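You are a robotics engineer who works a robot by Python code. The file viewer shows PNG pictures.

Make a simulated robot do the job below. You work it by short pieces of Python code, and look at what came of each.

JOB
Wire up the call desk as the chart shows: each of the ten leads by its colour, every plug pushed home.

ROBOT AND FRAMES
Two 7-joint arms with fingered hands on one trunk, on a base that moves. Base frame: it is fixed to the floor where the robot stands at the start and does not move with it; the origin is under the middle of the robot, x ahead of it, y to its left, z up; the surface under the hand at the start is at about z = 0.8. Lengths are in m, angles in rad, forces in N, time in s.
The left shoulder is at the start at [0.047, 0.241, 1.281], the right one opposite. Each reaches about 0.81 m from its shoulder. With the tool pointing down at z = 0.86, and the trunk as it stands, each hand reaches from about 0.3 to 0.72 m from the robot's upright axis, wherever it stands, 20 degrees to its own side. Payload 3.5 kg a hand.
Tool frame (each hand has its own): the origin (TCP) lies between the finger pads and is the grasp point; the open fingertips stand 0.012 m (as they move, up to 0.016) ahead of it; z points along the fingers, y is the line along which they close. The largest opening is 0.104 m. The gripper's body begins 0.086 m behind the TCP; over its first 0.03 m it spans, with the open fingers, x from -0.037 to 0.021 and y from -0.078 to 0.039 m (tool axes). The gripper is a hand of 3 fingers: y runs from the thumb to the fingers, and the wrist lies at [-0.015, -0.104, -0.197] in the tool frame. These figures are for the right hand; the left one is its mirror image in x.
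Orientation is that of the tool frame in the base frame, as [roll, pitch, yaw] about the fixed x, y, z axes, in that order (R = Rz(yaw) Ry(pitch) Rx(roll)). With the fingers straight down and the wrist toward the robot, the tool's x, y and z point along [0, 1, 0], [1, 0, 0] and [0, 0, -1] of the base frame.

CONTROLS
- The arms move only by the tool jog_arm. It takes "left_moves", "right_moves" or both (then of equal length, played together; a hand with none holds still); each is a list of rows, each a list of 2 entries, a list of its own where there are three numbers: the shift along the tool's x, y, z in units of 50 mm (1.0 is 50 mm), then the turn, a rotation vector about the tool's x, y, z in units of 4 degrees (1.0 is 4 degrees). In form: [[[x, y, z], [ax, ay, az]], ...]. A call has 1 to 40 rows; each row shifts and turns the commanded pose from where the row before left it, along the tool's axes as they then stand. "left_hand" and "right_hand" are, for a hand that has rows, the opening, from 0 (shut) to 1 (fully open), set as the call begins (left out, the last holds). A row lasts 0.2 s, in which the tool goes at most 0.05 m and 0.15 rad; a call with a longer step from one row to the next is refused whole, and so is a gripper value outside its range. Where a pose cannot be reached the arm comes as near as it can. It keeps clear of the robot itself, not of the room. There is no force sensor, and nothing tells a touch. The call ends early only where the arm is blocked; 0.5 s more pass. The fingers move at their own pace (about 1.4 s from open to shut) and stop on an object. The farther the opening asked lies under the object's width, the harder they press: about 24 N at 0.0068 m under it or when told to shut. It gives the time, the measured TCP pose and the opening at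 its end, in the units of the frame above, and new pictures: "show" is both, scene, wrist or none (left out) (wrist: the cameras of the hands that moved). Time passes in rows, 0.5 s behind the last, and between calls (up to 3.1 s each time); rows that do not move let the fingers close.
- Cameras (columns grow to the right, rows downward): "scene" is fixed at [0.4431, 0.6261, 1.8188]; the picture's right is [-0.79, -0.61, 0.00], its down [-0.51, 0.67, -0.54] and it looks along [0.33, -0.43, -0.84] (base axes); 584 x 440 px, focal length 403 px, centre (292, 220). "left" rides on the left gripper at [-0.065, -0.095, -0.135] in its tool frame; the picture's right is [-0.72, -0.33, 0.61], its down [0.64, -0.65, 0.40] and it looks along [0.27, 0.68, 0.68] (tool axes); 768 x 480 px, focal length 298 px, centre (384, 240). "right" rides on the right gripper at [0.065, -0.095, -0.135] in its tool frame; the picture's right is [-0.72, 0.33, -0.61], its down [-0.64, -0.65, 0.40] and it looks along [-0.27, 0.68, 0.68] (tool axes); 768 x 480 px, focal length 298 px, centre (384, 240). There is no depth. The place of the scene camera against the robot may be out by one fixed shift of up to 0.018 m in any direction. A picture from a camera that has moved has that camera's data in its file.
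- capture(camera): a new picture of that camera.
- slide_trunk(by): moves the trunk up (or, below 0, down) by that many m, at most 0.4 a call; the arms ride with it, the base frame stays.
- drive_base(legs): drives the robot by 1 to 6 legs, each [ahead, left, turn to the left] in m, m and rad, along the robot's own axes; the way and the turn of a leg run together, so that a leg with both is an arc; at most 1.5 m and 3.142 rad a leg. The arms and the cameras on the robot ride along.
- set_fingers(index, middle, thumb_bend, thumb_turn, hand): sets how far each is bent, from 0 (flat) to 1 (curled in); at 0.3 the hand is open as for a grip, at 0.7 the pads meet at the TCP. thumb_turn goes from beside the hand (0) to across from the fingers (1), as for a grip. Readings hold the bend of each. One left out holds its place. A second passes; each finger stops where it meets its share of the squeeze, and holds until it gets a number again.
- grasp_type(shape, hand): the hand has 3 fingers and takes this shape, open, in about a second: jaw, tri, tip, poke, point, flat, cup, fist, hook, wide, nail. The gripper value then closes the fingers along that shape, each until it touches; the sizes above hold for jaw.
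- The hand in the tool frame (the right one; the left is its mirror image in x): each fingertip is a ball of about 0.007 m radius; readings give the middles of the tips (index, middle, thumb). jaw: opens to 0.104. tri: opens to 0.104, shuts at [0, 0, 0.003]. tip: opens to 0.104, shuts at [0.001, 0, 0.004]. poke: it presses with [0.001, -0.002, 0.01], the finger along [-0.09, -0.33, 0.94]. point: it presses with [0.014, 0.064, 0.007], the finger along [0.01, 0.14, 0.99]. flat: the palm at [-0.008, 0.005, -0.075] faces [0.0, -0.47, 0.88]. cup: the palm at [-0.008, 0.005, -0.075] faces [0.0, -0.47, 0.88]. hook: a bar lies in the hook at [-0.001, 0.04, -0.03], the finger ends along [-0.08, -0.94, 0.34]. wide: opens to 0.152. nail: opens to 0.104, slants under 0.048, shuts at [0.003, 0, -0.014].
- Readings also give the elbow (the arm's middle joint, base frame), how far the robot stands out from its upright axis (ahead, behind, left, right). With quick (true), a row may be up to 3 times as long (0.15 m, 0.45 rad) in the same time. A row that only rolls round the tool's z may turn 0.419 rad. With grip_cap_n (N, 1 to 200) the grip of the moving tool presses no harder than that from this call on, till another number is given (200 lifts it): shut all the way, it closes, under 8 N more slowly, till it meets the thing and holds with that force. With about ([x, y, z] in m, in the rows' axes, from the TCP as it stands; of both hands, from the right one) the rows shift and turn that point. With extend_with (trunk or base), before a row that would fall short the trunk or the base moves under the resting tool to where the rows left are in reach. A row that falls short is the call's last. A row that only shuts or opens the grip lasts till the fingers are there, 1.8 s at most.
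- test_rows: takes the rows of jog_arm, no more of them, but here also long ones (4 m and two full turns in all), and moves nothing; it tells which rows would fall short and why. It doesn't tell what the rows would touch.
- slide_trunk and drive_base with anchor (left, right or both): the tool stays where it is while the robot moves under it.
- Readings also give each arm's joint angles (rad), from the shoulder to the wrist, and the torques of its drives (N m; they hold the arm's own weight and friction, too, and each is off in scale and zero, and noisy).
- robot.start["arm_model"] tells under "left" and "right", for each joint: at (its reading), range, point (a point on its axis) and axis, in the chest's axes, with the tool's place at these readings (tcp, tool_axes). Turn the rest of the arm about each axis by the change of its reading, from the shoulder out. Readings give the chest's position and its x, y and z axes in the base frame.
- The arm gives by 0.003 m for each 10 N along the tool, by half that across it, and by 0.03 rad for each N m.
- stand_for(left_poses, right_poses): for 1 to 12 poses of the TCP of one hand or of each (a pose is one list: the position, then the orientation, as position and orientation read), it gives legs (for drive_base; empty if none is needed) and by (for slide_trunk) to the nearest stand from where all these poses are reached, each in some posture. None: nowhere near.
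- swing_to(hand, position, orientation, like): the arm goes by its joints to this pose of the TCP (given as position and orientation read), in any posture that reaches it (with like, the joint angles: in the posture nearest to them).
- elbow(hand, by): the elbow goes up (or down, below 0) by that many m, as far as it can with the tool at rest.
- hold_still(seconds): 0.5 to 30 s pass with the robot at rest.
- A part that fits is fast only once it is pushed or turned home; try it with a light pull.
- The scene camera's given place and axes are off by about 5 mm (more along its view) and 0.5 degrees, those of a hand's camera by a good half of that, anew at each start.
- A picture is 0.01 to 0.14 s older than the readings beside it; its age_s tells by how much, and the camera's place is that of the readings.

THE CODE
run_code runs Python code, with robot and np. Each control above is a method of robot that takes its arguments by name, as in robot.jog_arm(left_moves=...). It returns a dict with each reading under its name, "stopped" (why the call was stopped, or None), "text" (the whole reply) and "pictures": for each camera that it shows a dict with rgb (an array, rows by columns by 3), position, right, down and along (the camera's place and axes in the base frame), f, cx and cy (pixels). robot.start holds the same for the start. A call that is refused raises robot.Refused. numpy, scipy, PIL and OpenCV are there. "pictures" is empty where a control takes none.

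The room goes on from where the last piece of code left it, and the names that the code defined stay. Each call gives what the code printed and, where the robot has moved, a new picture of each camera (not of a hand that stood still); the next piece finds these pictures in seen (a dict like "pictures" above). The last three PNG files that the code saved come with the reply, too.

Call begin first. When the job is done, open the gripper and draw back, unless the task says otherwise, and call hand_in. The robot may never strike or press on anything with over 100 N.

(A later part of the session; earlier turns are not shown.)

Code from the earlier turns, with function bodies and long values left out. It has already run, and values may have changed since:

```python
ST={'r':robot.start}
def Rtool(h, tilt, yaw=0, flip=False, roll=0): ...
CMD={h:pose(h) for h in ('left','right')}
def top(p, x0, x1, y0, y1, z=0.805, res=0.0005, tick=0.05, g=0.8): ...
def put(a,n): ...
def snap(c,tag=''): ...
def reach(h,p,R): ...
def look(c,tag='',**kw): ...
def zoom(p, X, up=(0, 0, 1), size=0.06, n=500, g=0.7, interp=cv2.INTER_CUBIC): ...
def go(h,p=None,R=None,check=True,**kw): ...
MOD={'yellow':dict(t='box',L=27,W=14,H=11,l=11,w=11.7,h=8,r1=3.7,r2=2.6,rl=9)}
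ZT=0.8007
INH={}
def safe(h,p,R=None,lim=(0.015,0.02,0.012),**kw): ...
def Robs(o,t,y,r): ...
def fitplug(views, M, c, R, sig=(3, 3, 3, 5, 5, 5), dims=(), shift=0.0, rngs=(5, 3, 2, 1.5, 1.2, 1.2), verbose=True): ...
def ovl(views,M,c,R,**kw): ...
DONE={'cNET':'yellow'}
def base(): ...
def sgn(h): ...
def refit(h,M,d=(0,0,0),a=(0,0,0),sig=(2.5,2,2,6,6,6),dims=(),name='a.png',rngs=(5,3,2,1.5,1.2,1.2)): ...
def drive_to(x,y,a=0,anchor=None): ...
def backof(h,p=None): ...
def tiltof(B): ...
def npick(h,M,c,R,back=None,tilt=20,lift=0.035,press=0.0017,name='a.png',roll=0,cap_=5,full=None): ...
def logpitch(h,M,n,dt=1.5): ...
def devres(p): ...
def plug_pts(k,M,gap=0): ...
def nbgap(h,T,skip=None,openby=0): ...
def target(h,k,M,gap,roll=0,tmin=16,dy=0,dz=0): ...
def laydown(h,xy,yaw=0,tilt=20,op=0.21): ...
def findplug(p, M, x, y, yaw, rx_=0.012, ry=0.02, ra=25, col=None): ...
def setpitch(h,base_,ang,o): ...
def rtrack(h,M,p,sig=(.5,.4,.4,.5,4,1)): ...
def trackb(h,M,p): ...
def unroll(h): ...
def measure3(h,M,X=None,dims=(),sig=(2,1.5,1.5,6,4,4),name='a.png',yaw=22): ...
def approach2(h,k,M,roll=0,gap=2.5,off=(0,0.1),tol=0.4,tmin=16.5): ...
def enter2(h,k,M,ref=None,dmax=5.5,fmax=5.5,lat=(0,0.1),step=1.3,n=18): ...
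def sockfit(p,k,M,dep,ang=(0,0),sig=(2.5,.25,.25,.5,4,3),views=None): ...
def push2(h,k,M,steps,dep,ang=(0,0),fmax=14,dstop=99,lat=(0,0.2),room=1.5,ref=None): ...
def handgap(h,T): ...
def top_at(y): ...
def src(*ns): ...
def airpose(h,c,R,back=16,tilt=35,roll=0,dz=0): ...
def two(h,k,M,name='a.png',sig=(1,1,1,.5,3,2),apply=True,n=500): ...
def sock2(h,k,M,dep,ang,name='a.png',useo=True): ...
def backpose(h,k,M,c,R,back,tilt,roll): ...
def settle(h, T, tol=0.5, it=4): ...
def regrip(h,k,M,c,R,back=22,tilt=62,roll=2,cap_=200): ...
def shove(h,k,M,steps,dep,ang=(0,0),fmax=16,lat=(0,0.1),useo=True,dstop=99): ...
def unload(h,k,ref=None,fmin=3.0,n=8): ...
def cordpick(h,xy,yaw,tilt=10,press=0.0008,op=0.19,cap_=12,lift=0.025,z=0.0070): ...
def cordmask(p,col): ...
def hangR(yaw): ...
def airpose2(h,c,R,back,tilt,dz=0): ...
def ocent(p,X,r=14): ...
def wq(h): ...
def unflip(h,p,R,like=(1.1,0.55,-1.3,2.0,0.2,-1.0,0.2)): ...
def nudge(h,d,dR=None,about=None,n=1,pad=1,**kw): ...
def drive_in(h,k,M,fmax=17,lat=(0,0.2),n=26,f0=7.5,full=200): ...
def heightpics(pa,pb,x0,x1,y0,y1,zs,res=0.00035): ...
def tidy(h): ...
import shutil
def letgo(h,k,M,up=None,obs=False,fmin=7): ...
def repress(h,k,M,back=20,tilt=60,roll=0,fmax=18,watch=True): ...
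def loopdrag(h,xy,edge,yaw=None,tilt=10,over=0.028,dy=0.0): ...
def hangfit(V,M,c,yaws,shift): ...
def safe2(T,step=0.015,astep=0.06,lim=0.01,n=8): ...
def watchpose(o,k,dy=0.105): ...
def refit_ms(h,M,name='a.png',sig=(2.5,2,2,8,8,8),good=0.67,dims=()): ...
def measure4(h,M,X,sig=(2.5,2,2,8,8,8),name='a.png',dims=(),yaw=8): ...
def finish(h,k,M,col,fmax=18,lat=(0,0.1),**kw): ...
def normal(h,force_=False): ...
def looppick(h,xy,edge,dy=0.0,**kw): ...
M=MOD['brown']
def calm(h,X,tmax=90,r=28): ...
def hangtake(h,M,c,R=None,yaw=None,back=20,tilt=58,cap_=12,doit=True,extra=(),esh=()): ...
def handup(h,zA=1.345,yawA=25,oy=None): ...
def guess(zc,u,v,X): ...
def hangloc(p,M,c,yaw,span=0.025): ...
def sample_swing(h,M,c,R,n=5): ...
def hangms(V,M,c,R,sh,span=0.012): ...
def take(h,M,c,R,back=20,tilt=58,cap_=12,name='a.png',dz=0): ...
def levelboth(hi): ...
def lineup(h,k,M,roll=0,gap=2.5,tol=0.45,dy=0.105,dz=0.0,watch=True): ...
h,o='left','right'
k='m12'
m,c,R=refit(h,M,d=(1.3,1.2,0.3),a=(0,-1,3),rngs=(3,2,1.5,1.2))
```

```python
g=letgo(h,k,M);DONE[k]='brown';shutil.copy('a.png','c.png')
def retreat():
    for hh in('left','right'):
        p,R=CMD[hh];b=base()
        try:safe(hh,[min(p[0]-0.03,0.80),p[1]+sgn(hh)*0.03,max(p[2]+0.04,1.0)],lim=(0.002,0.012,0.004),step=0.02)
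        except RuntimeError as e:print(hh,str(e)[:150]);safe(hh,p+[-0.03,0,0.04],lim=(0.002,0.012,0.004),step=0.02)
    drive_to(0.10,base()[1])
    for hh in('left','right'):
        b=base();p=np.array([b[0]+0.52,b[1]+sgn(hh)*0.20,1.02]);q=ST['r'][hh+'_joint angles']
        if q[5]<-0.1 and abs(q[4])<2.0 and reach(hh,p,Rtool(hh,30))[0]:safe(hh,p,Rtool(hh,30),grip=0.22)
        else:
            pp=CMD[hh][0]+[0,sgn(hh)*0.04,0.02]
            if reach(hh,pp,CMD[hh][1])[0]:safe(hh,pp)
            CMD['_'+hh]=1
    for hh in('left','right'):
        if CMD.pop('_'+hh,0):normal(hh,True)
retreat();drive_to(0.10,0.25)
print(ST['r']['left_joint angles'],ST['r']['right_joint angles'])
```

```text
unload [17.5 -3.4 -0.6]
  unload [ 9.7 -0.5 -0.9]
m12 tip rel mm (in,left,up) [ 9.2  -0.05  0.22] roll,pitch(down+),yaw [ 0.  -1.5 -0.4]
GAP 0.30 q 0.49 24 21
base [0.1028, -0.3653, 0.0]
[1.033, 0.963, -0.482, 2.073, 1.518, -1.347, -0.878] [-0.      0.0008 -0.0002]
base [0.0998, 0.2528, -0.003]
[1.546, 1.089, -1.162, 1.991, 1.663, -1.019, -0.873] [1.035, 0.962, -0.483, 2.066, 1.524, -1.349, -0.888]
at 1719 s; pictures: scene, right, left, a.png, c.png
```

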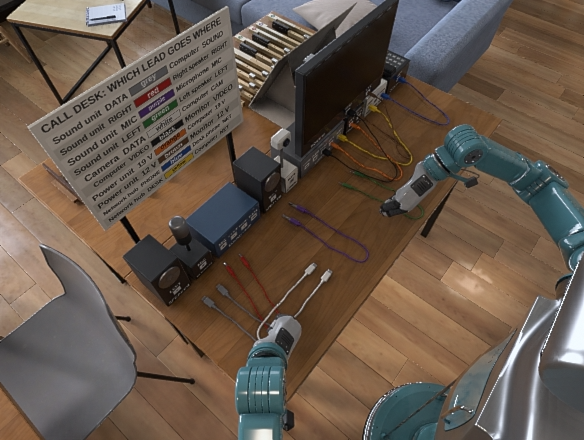

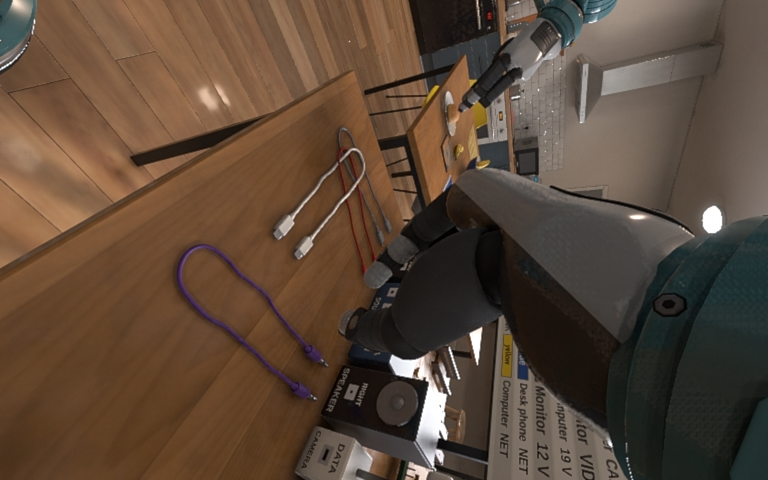

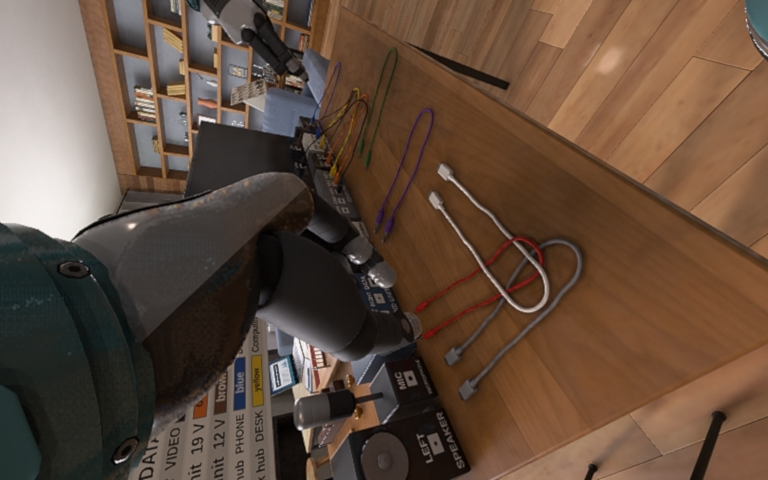

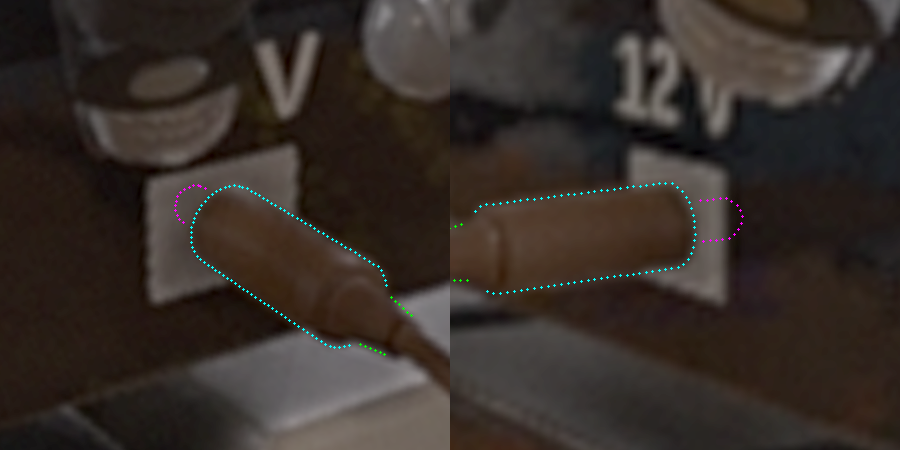

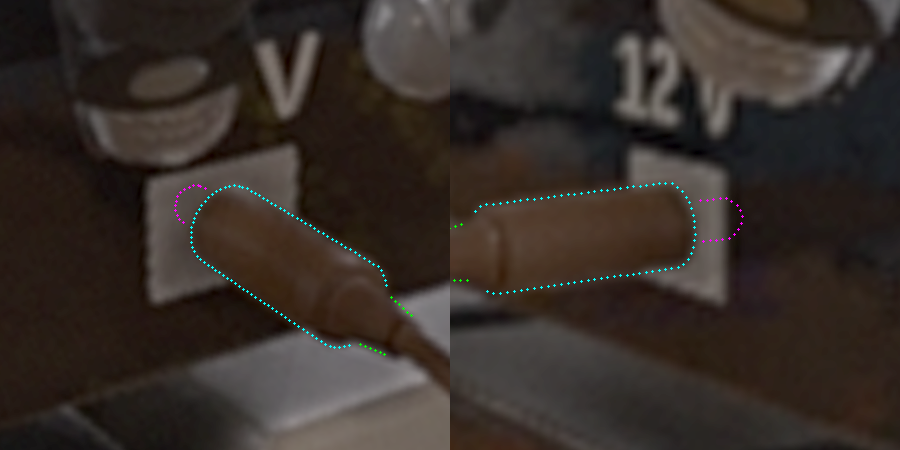

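```python
h,o='left','right'
V=[]
safe(h,[0.745,0.175,0.87],Rtool(h,20,yaw=0),pad=1);V.append(look(h))
safe(h,[0.72,0.10,0.87],Rtool(h,25,yaw=-30),pad=1);V.append(look(h))
safe(h,[0.66,0.36,0.96],Rtool(h,25,yaw=0))
safe(o,[0.76,0.17,0.87],Rtool(o,25,yaw=0),pad=1);V.append(look(o))
print([v['nk'] for v in V])
MOD['white']=dict(t='box',L=27.4,W=17,H=9.5,l=12,w=12,h=4.6,r1=3.8,r2=2.6,rl=9.5);M=MOD['white']
m,c,R=findplug(V[0],M,0.70,0.187,-90)
m,c,R=fitplug(V,M,c,R,sig=(2,2,.8,1,1.5,3),dims=('L','W','H','l','w','h'),shift=[0.5,0.5,0.5])
m,c,R=fitplug(V,m,c,R,sig=(2,2,.8,1,1.5,3),dims=('L','W','H','l','w','h'),shift=[0.5,0.5,0.5],rngs=(2,1.5,1.2,1.2))
put(ovl(V,m,c,R,n=500,size=0.06,g=0.9),'a.png');print((c[2]-ZT)*1e3)
```

```text
Traceback (most recent call last):
  File "code205", line 5, in <module>
    safe(h,[0.72,0.10,0.87],Rtool(h,25,yaw=-30),pad=1);V.append(look(h))
    ~~~~^^^^^^^^^^^^^^^^^^^^^^^^^^^^^^^^^^^^^^^^^^^^^^
  File "code30", line 12, in safe
    return go(h,p,R,**kw)
  File "code21", line 7, in go
    if not ok: raise RuntimeError('no reach: '+t[:600])
               ^^^^^^^^^^^^^^^^^^^^^^^^^^^^^^^^^^^^^^^^
RuntimeError: no reach: left hand would fall short: row 3, 4 (row 3: the arm is stretched; short by 0.01 m and 0.07 rad; the last pose is in reach with the trunk moved by -0.05 m; with extend_with the robot looks for a place from which the rows are in reach)
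left fingertips at the last pose, as now bent (base frame): [[0.712, 0.083, 0.867], [0.712, 0.109, 0.917], [0.731, 0.117, 0.868]]
at 1722 s; pictures: scene, left
```

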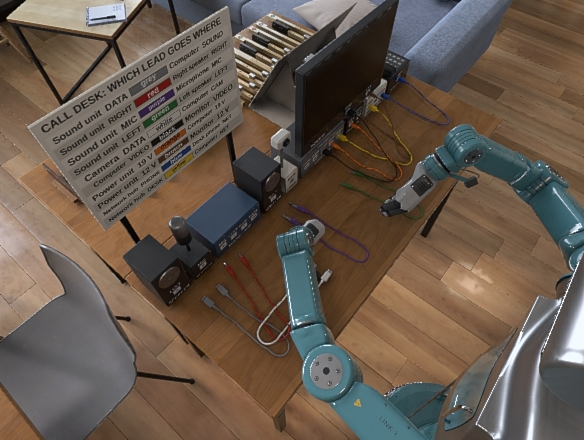

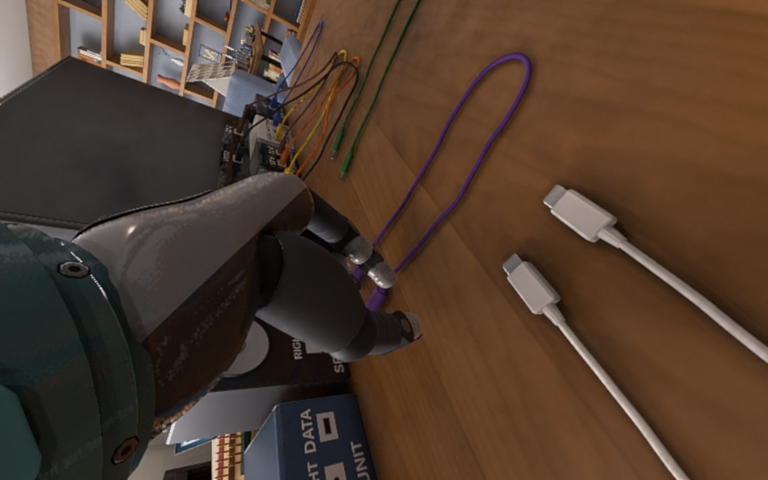

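```python
safe(h,[0.70,0.14,0.85],Rtool(h,35,yaw=10),pad=1);V.append(look(h))
safe(h,[0.64,0.38,0.96],Rtool(h,25,yaw=0))
safe(o,[0.745,0.19,0.86],Rtool(o,30,yaw=0),pad=1);V.append(look(o))
print([v['nk'] for v in V])
MOD['white']=dict(t='box',L=27.4,W=17,H=9.5,l=12,w=12,h=4.6,r1=3.8,r2=2.6,rl=9.5);M=MOD['white']
m,c,R=findplug(V[0],M,0.70,0.187,-90)
m,c,R=fitplug(V,M,c,R,sig=(2,2,.8,1,1.5,3),dims=('L','W','H','l','w','h'),shift=[0.5,0.5,0.7])
m,c,R=fitplug(V,m,c,R,sig=(2,2,.8,1,1.5,3),dims=('L','W','H','l','w','h'),shift=[0.5,0.5,0.7],rngs=(2,1.5,1.2,1.2))
put(ovl(V,m,c,R,n=500,size=0.06,g=0.9),'a.png');print((c[2]-ZT)*1e3)
```

```text
[12, 14, 18]
coarse [0.6995 0.184 ] -95 24.1
fit c [0.6999 0.1845 0.8054] rpy [  0.1  -0.5 -90.9] n 249 q 0.39 sd [0.2 0.1 0.3 0.9 1.3 0.5] {} sh [0.]
fit c [0.6987 0.1841 0.8054] rpy [ -0.   -0.5 -92.8] n 685 q 0.75 sd [0.3 0.5 0.5 0.8 0.3 0.3] {'L': 27.7, 'W': 16.1, 'H': 8.0, 'l': 9.2, 'w': 13.2, 'h': 3.4} sh [0.3 0.4 0.3]
fit c [0.6986 0.1841 0.8054] rpy [ -0.1  -0.5 -92.9] n 686 q 0.75 sd [0.3 0.5 0.5 0.8 0.3 0.3] {'L': 27.7, 'W': 16.1, 'H': 8.0, 'l': 9.2, 'w': 13.3, 'h': 3.3} sh [0.4 0.4 0.3]
4.702885645070376
at 1728 s; pictures: scene, right, left, a.png
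```

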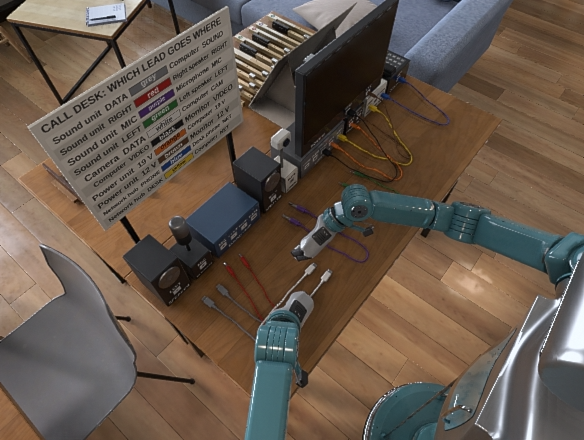

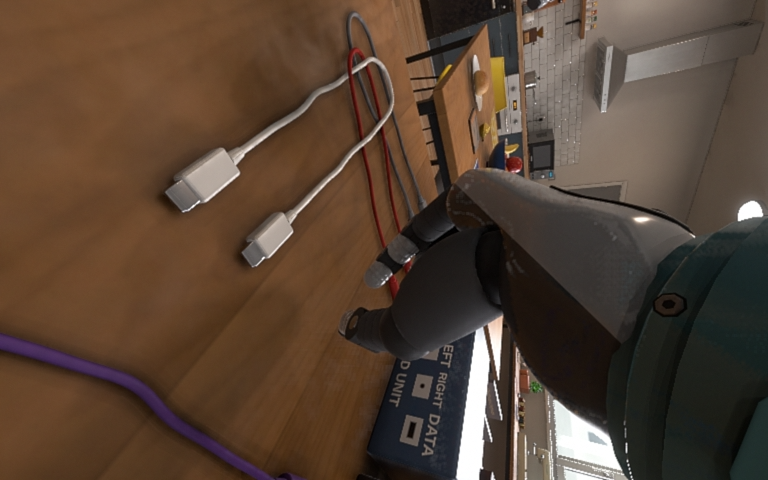

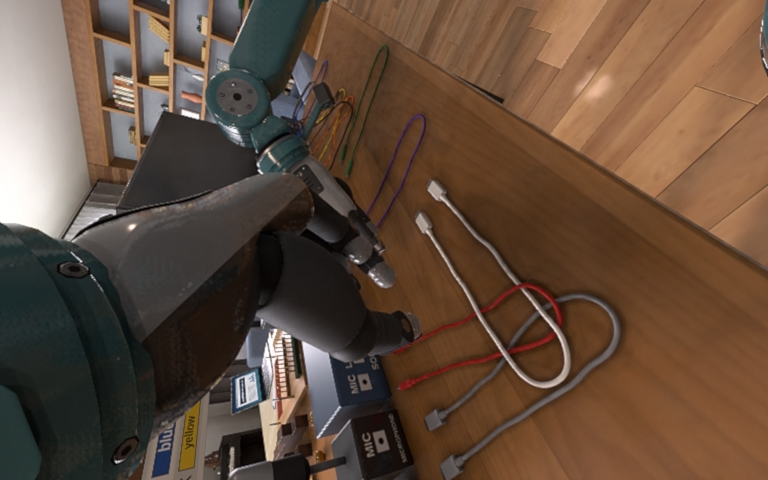

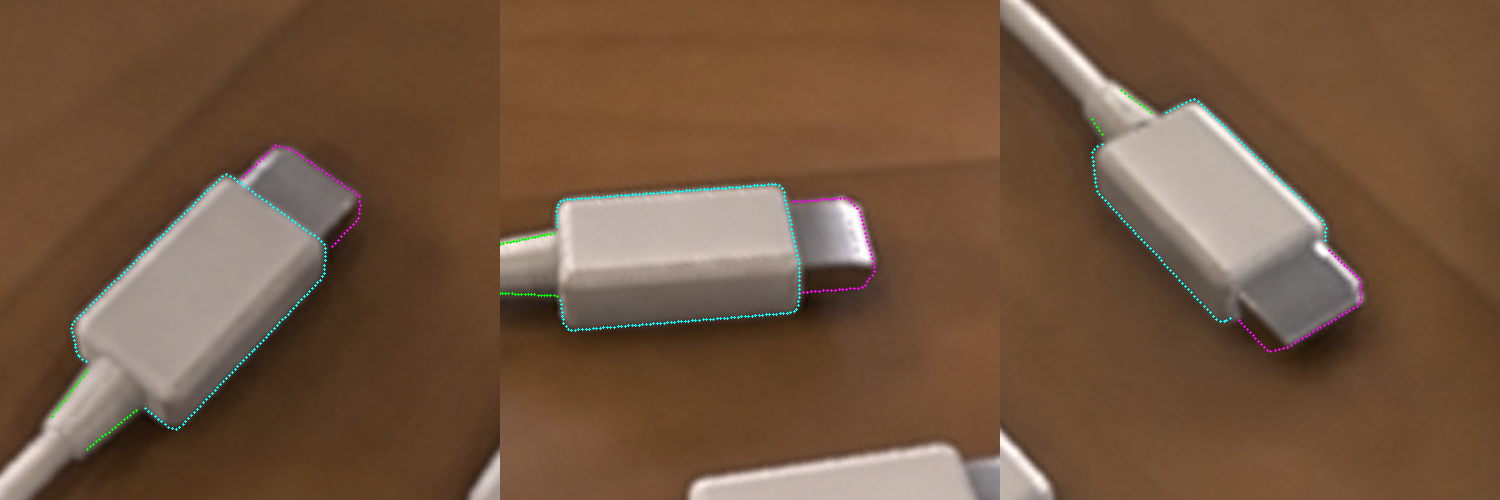

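```python
MOD['white']={'t':'box','L':27.7,'W':16.1,'H':8.0,'l':9.2,'w':12.2,'h':4.2,'r1':3.8,'r2':2.6,'rl':9.5};MOD['grey']=dict(MOD['white'])
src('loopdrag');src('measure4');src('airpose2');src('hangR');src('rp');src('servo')
safe('right',[0.68,0.12,0.97],Rtool('right',20),grip=0.22,pad=1)
pl=look('left');pr=look('right');ps=snap('scene')
put(np.vstack([top(pl,0.93,0.50,0.56,-0.05,res=0.0006),]),'a.png');put(top(pr,0.93,0.50,0.50,-0.2,res=0.0006),'b.png')
```

```text
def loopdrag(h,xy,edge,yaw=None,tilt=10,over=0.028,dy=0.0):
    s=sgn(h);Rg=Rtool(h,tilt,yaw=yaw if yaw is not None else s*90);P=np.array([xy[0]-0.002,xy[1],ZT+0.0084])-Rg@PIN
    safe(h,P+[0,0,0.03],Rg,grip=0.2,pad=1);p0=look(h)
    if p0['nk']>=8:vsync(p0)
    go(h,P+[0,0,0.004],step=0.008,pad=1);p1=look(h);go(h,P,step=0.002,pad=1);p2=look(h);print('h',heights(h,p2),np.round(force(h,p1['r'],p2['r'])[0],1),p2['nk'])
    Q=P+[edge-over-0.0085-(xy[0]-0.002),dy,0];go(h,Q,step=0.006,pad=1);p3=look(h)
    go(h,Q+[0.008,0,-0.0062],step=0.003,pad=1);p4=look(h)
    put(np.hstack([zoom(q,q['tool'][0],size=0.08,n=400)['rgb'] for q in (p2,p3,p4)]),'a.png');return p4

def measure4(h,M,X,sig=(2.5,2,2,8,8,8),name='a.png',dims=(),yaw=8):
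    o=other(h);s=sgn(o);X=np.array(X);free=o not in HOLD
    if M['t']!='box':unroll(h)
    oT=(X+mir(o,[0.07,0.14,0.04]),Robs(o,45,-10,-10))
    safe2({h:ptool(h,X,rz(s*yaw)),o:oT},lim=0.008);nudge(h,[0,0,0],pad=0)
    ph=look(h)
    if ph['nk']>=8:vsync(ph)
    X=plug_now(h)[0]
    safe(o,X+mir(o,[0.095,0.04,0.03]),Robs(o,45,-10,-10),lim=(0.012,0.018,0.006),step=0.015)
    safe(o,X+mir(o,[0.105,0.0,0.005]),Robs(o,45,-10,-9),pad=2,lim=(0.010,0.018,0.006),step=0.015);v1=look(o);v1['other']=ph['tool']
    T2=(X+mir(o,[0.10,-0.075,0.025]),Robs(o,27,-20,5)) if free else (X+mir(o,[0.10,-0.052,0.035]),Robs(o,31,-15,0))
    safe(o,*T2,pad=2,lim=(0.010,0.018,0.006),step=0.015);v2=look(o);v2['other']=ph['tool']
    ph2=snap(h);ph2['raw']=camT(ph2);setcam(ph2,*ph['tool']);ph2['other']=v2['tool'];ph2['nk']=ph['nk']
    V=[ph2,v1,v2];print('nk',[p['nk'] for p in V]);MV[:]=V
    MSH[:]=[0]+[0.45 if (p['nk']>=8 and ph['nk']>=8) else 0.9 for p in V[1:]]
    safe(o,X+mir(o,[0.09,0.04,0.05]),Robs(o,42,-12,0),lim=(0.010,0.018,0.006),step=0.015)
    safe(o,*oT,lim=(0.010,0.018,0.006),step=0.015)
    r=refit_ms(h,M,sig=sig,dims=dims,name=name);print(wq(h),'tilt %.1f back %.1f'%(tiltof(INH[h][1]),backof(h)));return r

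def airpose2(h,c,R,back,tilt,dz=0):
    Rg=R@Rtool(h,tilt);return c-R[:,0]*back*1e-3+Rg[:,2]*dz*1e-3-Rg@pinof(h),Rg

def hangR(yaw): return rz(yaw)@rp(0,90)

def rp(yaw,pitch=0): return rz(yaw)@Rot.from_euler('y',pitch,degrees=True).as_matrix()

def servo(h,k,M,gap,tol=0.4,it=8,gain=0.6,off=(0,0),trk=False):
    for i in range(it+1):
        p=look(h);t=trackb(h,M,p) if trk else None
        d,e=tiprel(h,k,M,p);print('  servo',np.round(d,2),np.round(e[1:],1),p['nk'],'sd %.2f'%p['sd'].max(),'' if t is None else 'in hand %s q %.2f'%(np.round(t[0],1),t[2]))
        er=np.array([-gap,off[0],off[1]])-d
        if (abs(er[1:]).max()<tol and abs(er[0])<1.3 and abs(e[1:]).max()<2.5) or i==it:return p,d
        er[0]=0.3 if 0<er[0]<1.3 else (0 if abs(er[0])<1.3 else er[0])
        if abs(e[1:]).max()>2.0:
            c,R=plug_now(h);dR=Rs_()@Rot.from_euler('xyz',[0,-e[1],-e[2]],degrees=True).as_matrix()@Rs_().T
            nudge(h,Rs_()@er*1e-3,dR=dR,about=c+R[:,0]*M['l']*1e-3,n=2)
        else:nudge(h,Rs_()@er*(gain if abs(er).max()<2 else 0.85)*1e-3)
at 1730 s; pictures: scene, right, a.png, b.png
```

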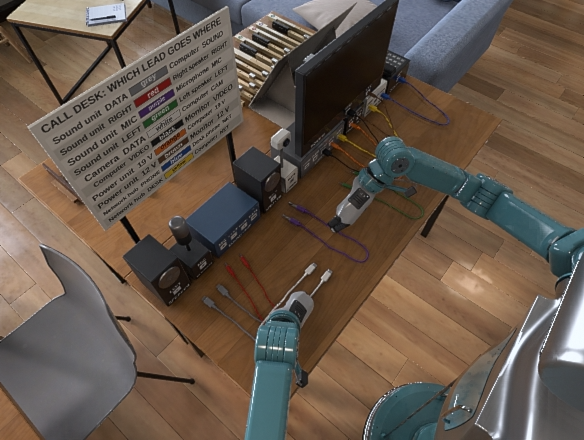

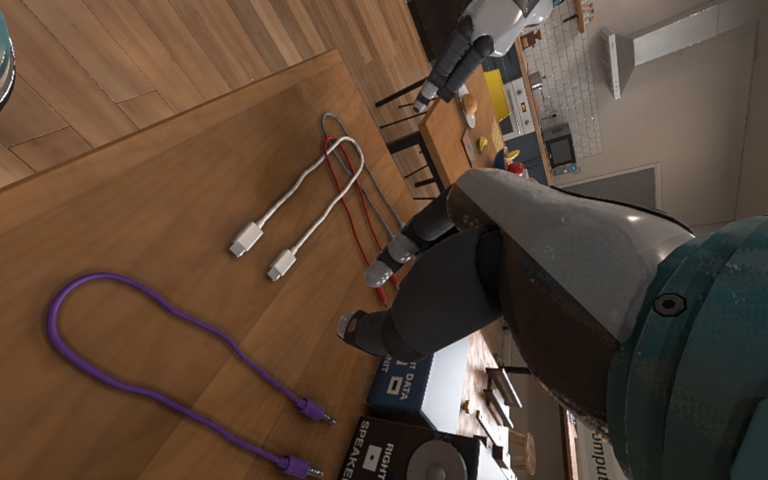

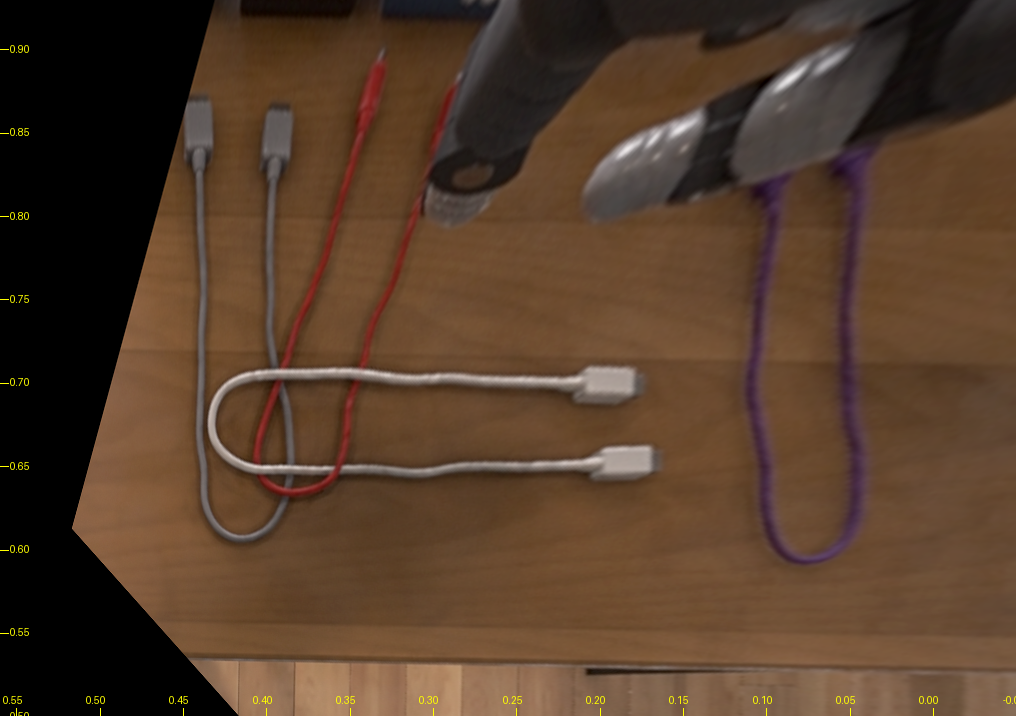

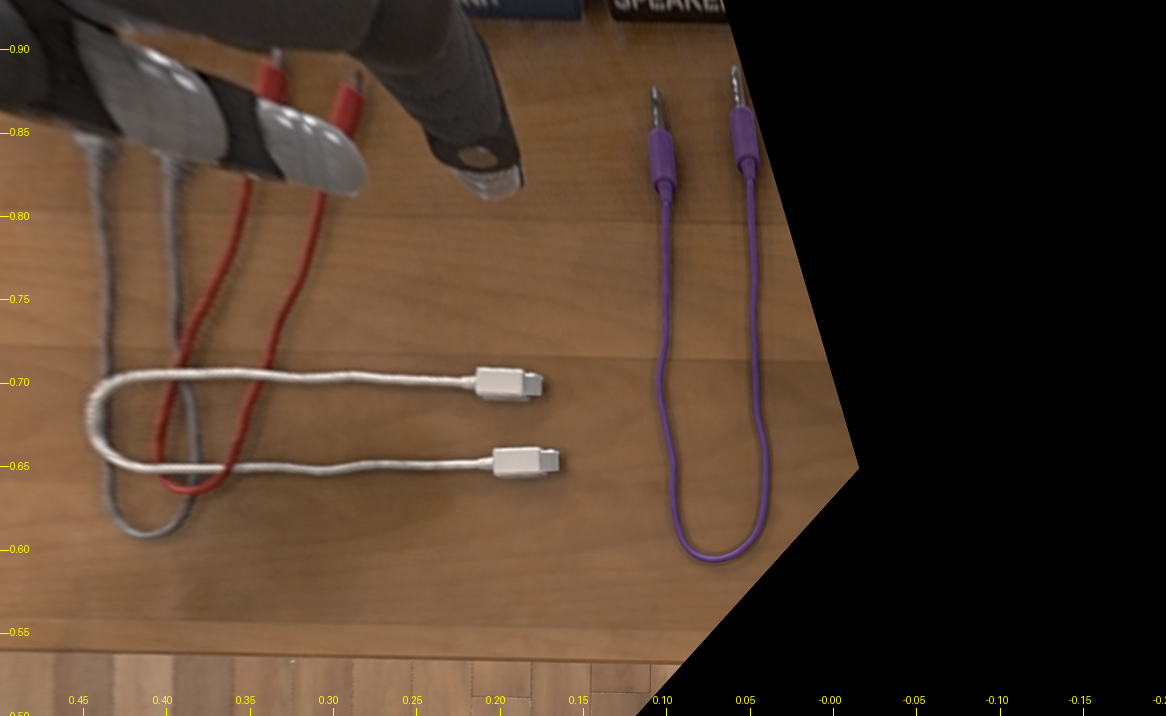

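```python
safe('left',[0.71,0.40,0.875],Rtool('left',15),pad=1);pa=look('left')
safe('left',[0.70,0.34,0.875],Rtool('left',15),pad=1);pb=look('left')
put(np.hstack([zoom(p,[0.665,0.39,0.808],size=0.13,n=640,g=0.6)['rgb'] for p in (pa,pb)]),'a.png')
put(heightpics(pa,pb,0.74,0.59,0.46,0.31,[0.003,0.008,0.013]),'b.png')
```

```text
at 1733 s; pictures: scene, left, a.png, b.png
```

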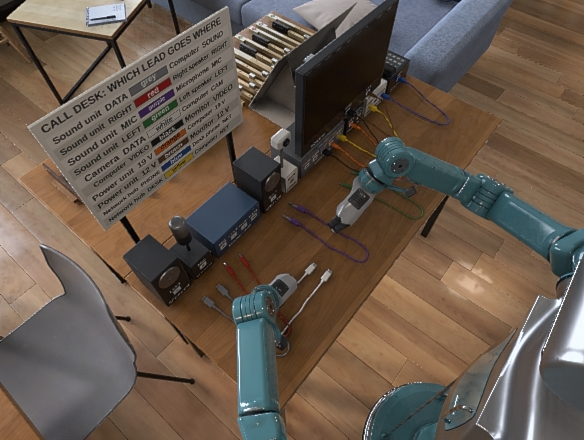

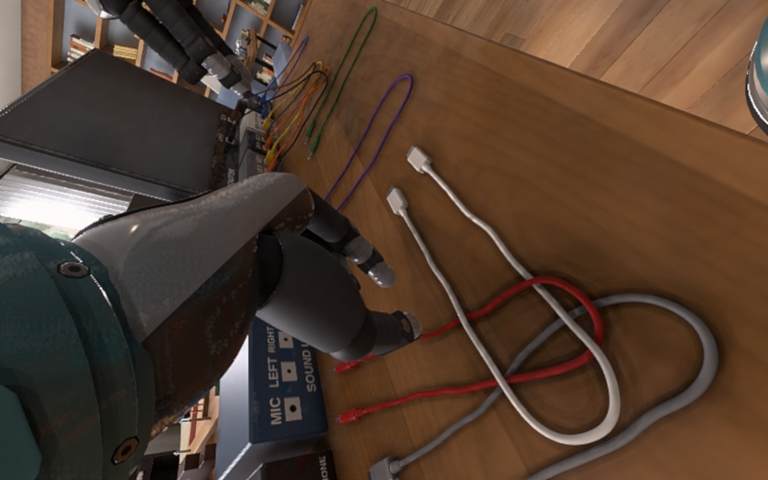

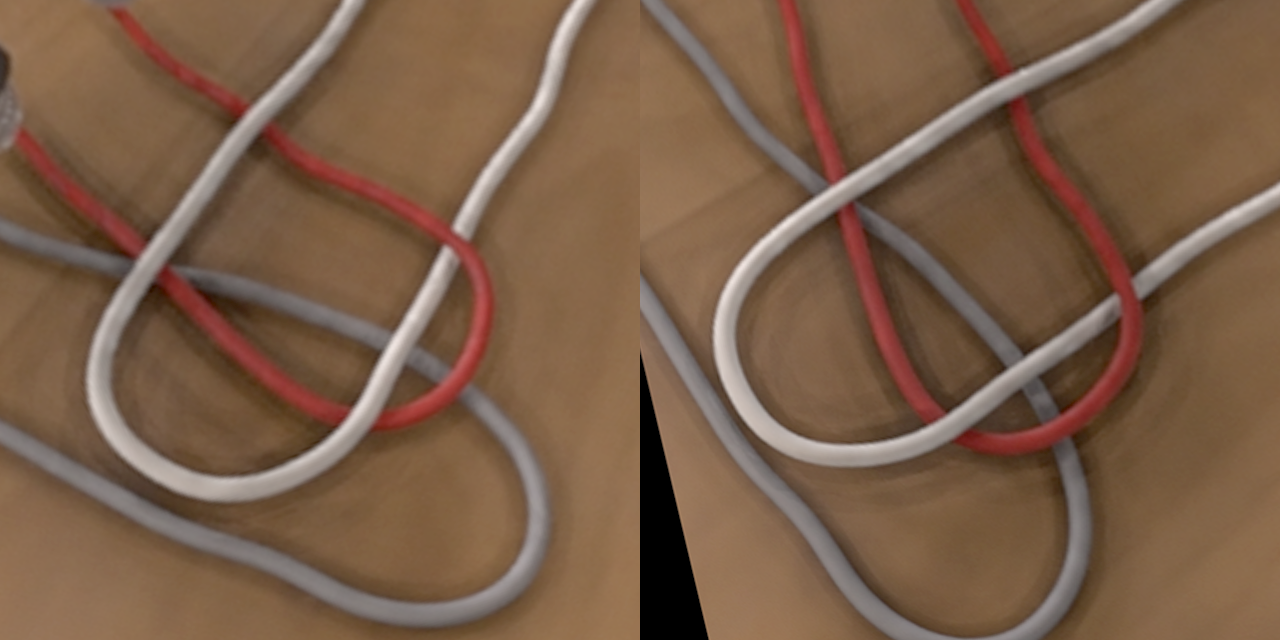

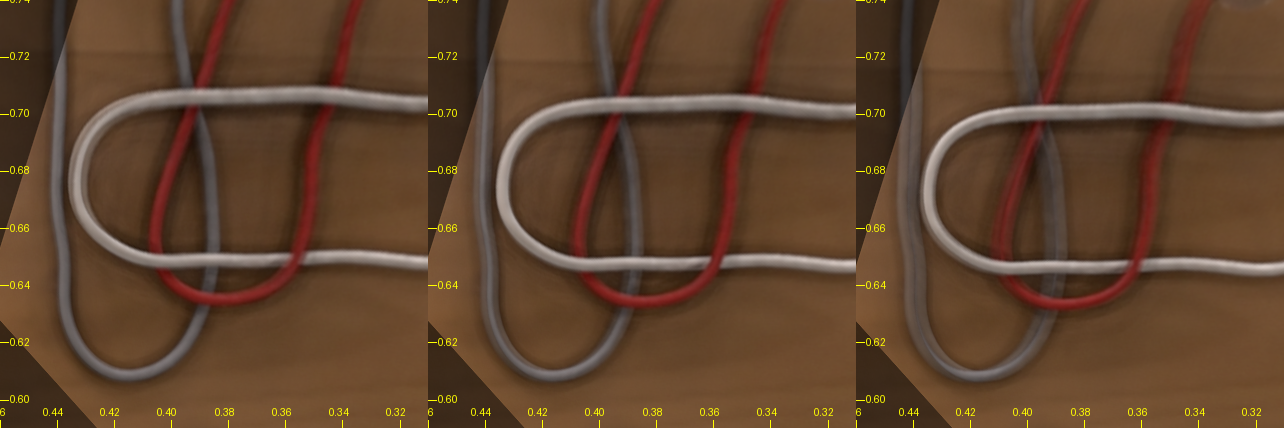

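```python
cordpick('left',(0.673,0.4345),0,tilt=15,press=0.0,op=0.19,z=0.0095,lift=0.02)
t=ST['r']['left_fingertips'];print('span %.1f'%((t[0][1]-t[2][1])*1e3))
```

```text
h [ 9.7 11.3] F [-0.2 -0.   0.4]
w 0.0 [-0.0054, 0.0055, 0.0051] [-0.0041, -0.008, 0.0035]
w 0.0 [-0.0096, 0.0046, 0.0052] [-0.0054, -0.0079, 0.0052]
span 12.5
at 1740 s; pictures: scene, left, a.png
```

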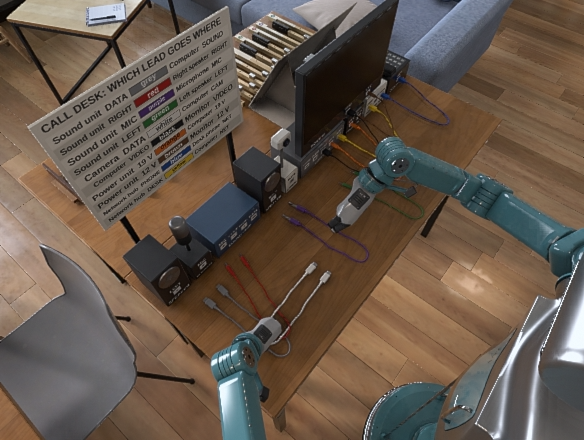

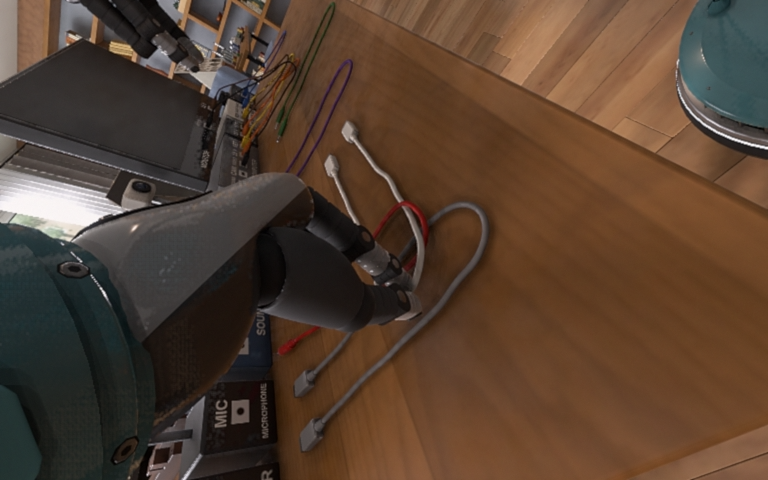

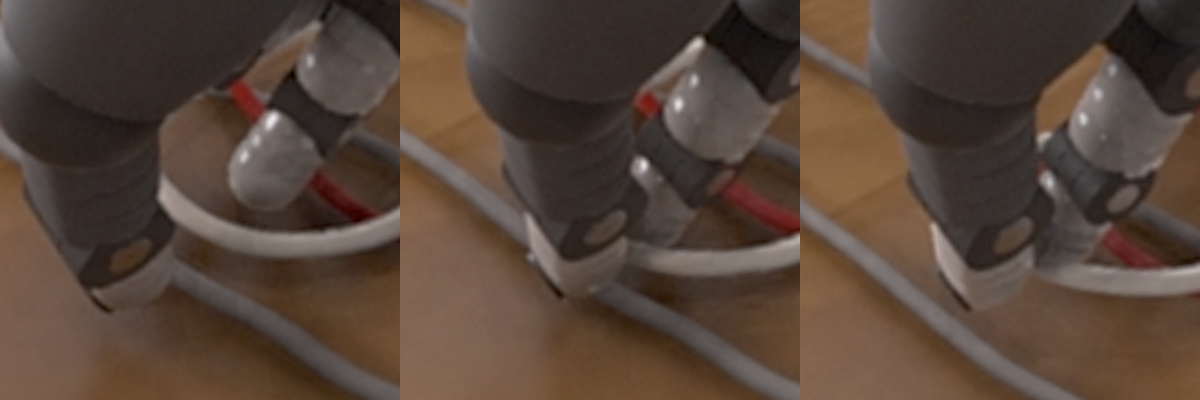

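```python
safe('right',[0.72,0.24,0.90],Robs('right',30,10,0),pad=1)
go('left',[0.675,0.49,0.875],step=0.008,pad=1);q1=look('right')
t=ST['r']['left_fingertips'];print('span %.1f'%((t[0][1]-t[2][1])*1e3),t)
go('left',[0.675,0.52,0.93],step=0.008,pad=1);q2=look('right')
t=ST['r']['left_fingertips'];print('span %.1f'%((t[0][1]-t[2][1])*1e3),t)
put(np.hstack([zoom(p,[0.665,0.40,0.84],size=0.26,n=640,g=0.6)['rgb'] for p in (q1,q2)]),'a.png')
```

```text
span 12.5 [[-0.0096, 0.0046, 0.0052], [0.0087, -0.0022, -0.0586], [-0.0054, -0.0079, 0.0052]]
span 12.5 [[-0.0096, 0.0046, 0.0052], [0.0087, -0.0022, -0.0586], [-0.0054, -0.0079, 0.0052]]
at 1745 s; pictures: scene, right, left, a.png
```

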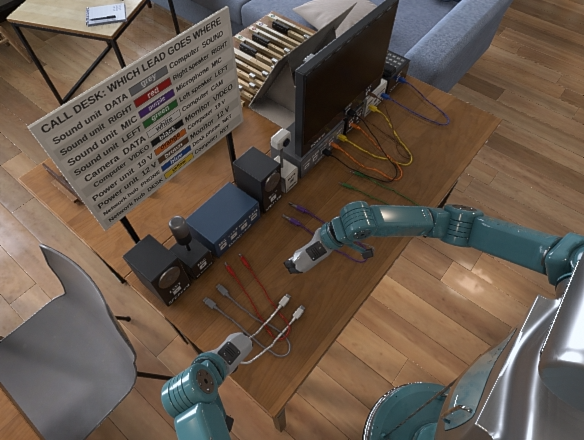

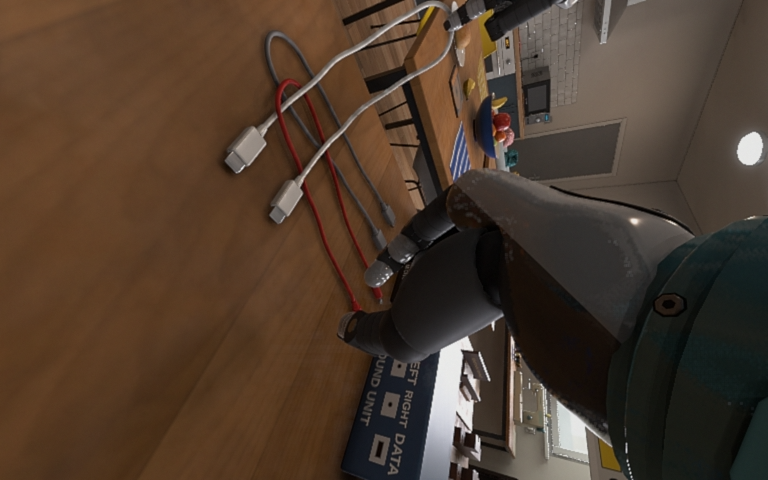

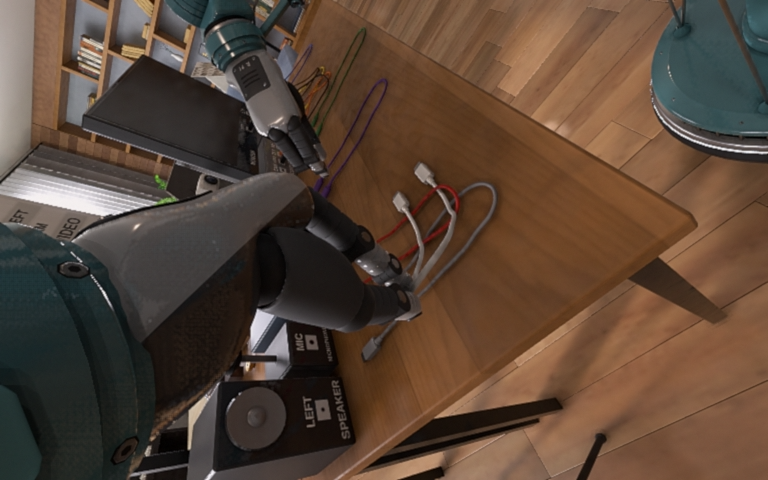

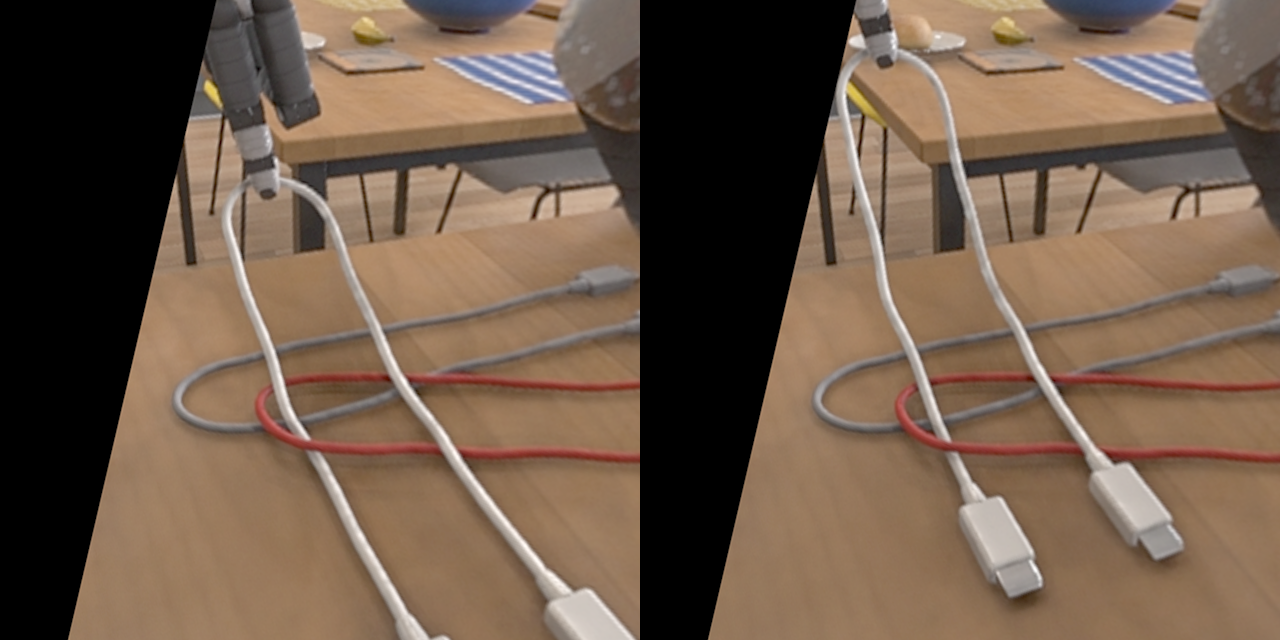

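```python
Q=[]
for P in([0.67,0.51,0.98],[0.665,0.48,1.03],[0.665,0.45,1.08]):
    go('left',P,step=0.006,pad=1);Q.append(look('right'))
    t=ST['r']['left_fingertips'];print('span %.1f'%((t[0][1]-t[2][1])*1e3))
put(np.hstack([zoom(p,[0.665,0.39,0.83],size=0.2,n=450,g=0.6)['rgb'] for p in Q]),'a.png')
```

```text
span 12.5
span 12.5
span 12.5
at 1753 s; pictures: scene, left, a.png
```

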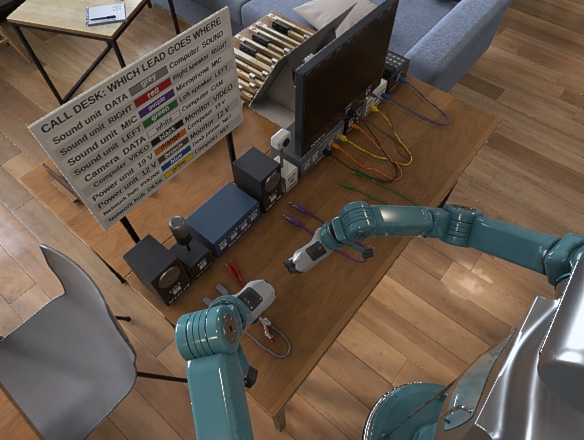

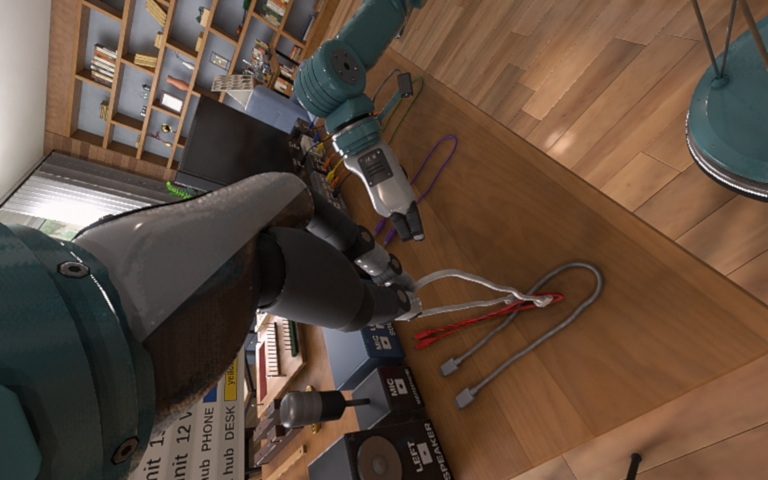

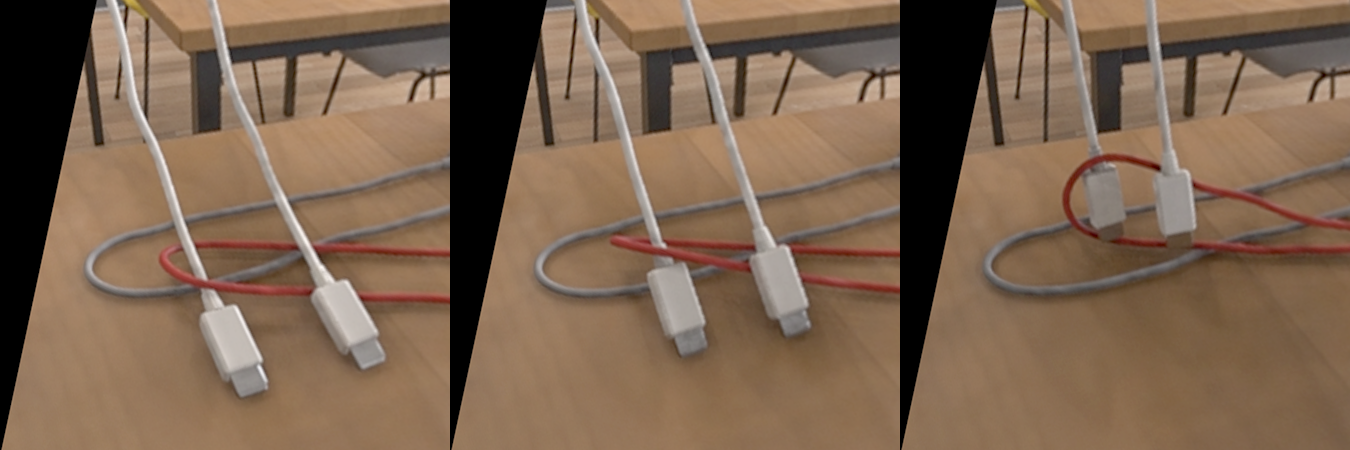

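```python
Q=[]
for P in([0.665,0.49,1.08],[0.665,0.51,1.095],[0.665,0.50,1.115]):
    go('left',P,step=0.006,pad=1);Q.append(look('right'))
    t=ST['r']['left_fingertips'];print('span %.1f'%((t[0][1]-t[2][1])*1e3))
put(np.hstack([zoom(p,[0.665,0.42,0.84],size=0.2,n=450,g=0.6)['rgb'] for p in Q]),'a.png')
```

```text
span 12.5
span 12.5
span 12.5
at 1761 s; pictures: scene, left, a.png
```

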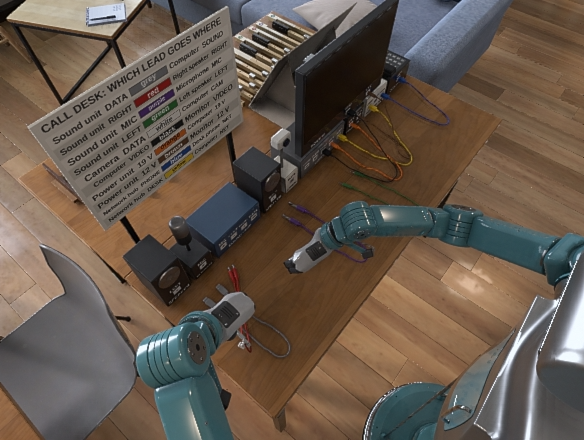

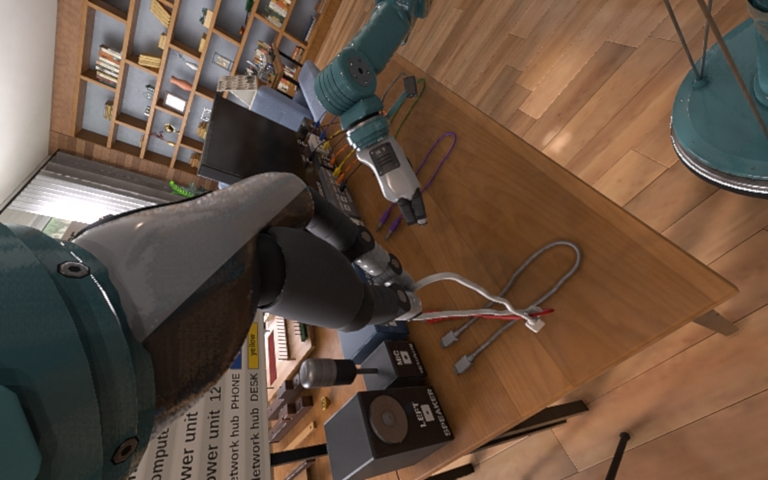

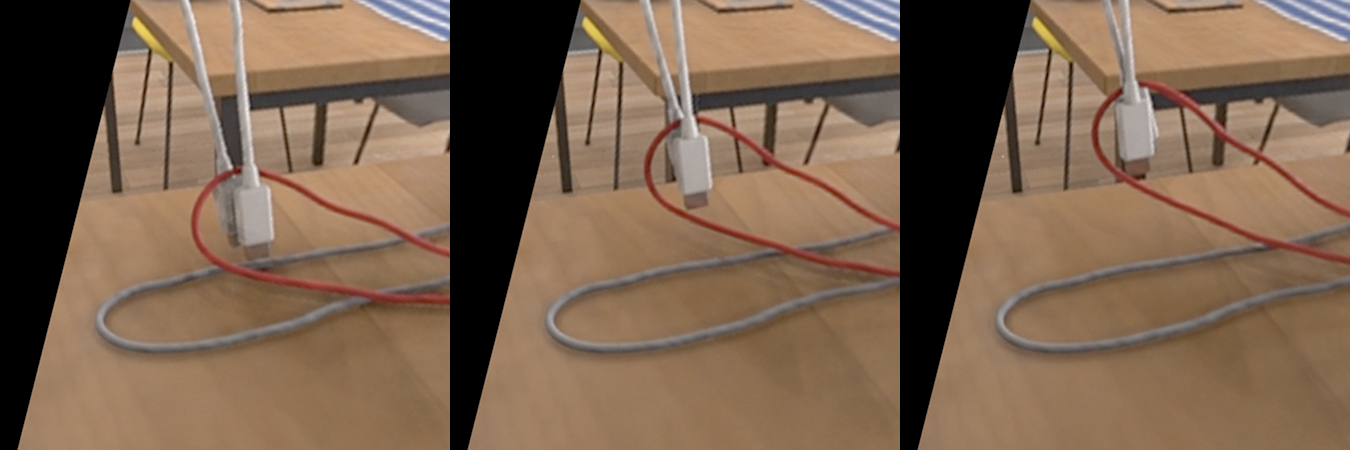

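```python
Q=[]
go('left',[0.665,0.49,1.095],step=0.006,pad=1)
for yw in(-35,-70):
    safe('left',[0.665,0.475,1.095],Rtool('left',15,yaw=yw),step=0.006,astep=0.05,pad=2);Q.append(look('right'))
go('left',[0.665,0.475,1.11],step=0.006,pad=2);Q.append(look('right'))
t=ST['r']['left_fingertips'];print('span %.1f'%((t[0][1]-t[2][1])*1e3))
put(np.hstack([zoom(p,[0.665,0.45,0.85],size=0.2,n=450,g=0.6)['rgb'] for p in Q]),'a.png')
```

```text
Traceback (most recent call last):
  File "code216", line 5, in <module>
    safe('left',[0.665,0.475,1.095],Rtool('left',15,yaw=yw),step=0.006,astep=0.05,pad=2);Q.append(look('right'))
    ~~~~^^^^^^^^^^^^^^^^^^^^^^^^^^^^^^^^^^^^^^^^^^^^^^^^^^^^^^^^^^^^^^^^^^^^^^^^^^^^^^^^
  File "code30", line 12, in safe
    return go(h,p,R,**kw)
  File "code21", line 7, in go
    if not ok: raise RuntimeError('no reach: '+t[:600])
               ^^^^^^^^^^^^^^^^^^^^^^^^^^^^^^^^^^^^^^^^
RuntimeError: no reach: left hand would fall short: row 4, 5 (row 4: joint 5, 6 at its end (1 is at the shoulder); short by 0.001 m and 0.052 rad; no clear posture reaches the last pose from here; it does with the base 0.1 m ahead and 0.0 to the left; it does with the tool turned by [0.087, -0.244, 0.07] rad about the base axes; with extend_with the robot looks for a place from which the rows are in reach)
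left fingertips at the last pose, as now bent (base frame): [[0.658, 0.48, 1.088], [0.665, 0.483, 1.154], [0.671, 0.482, 1.089]]
at 1766 s; pictures: scene, left
```

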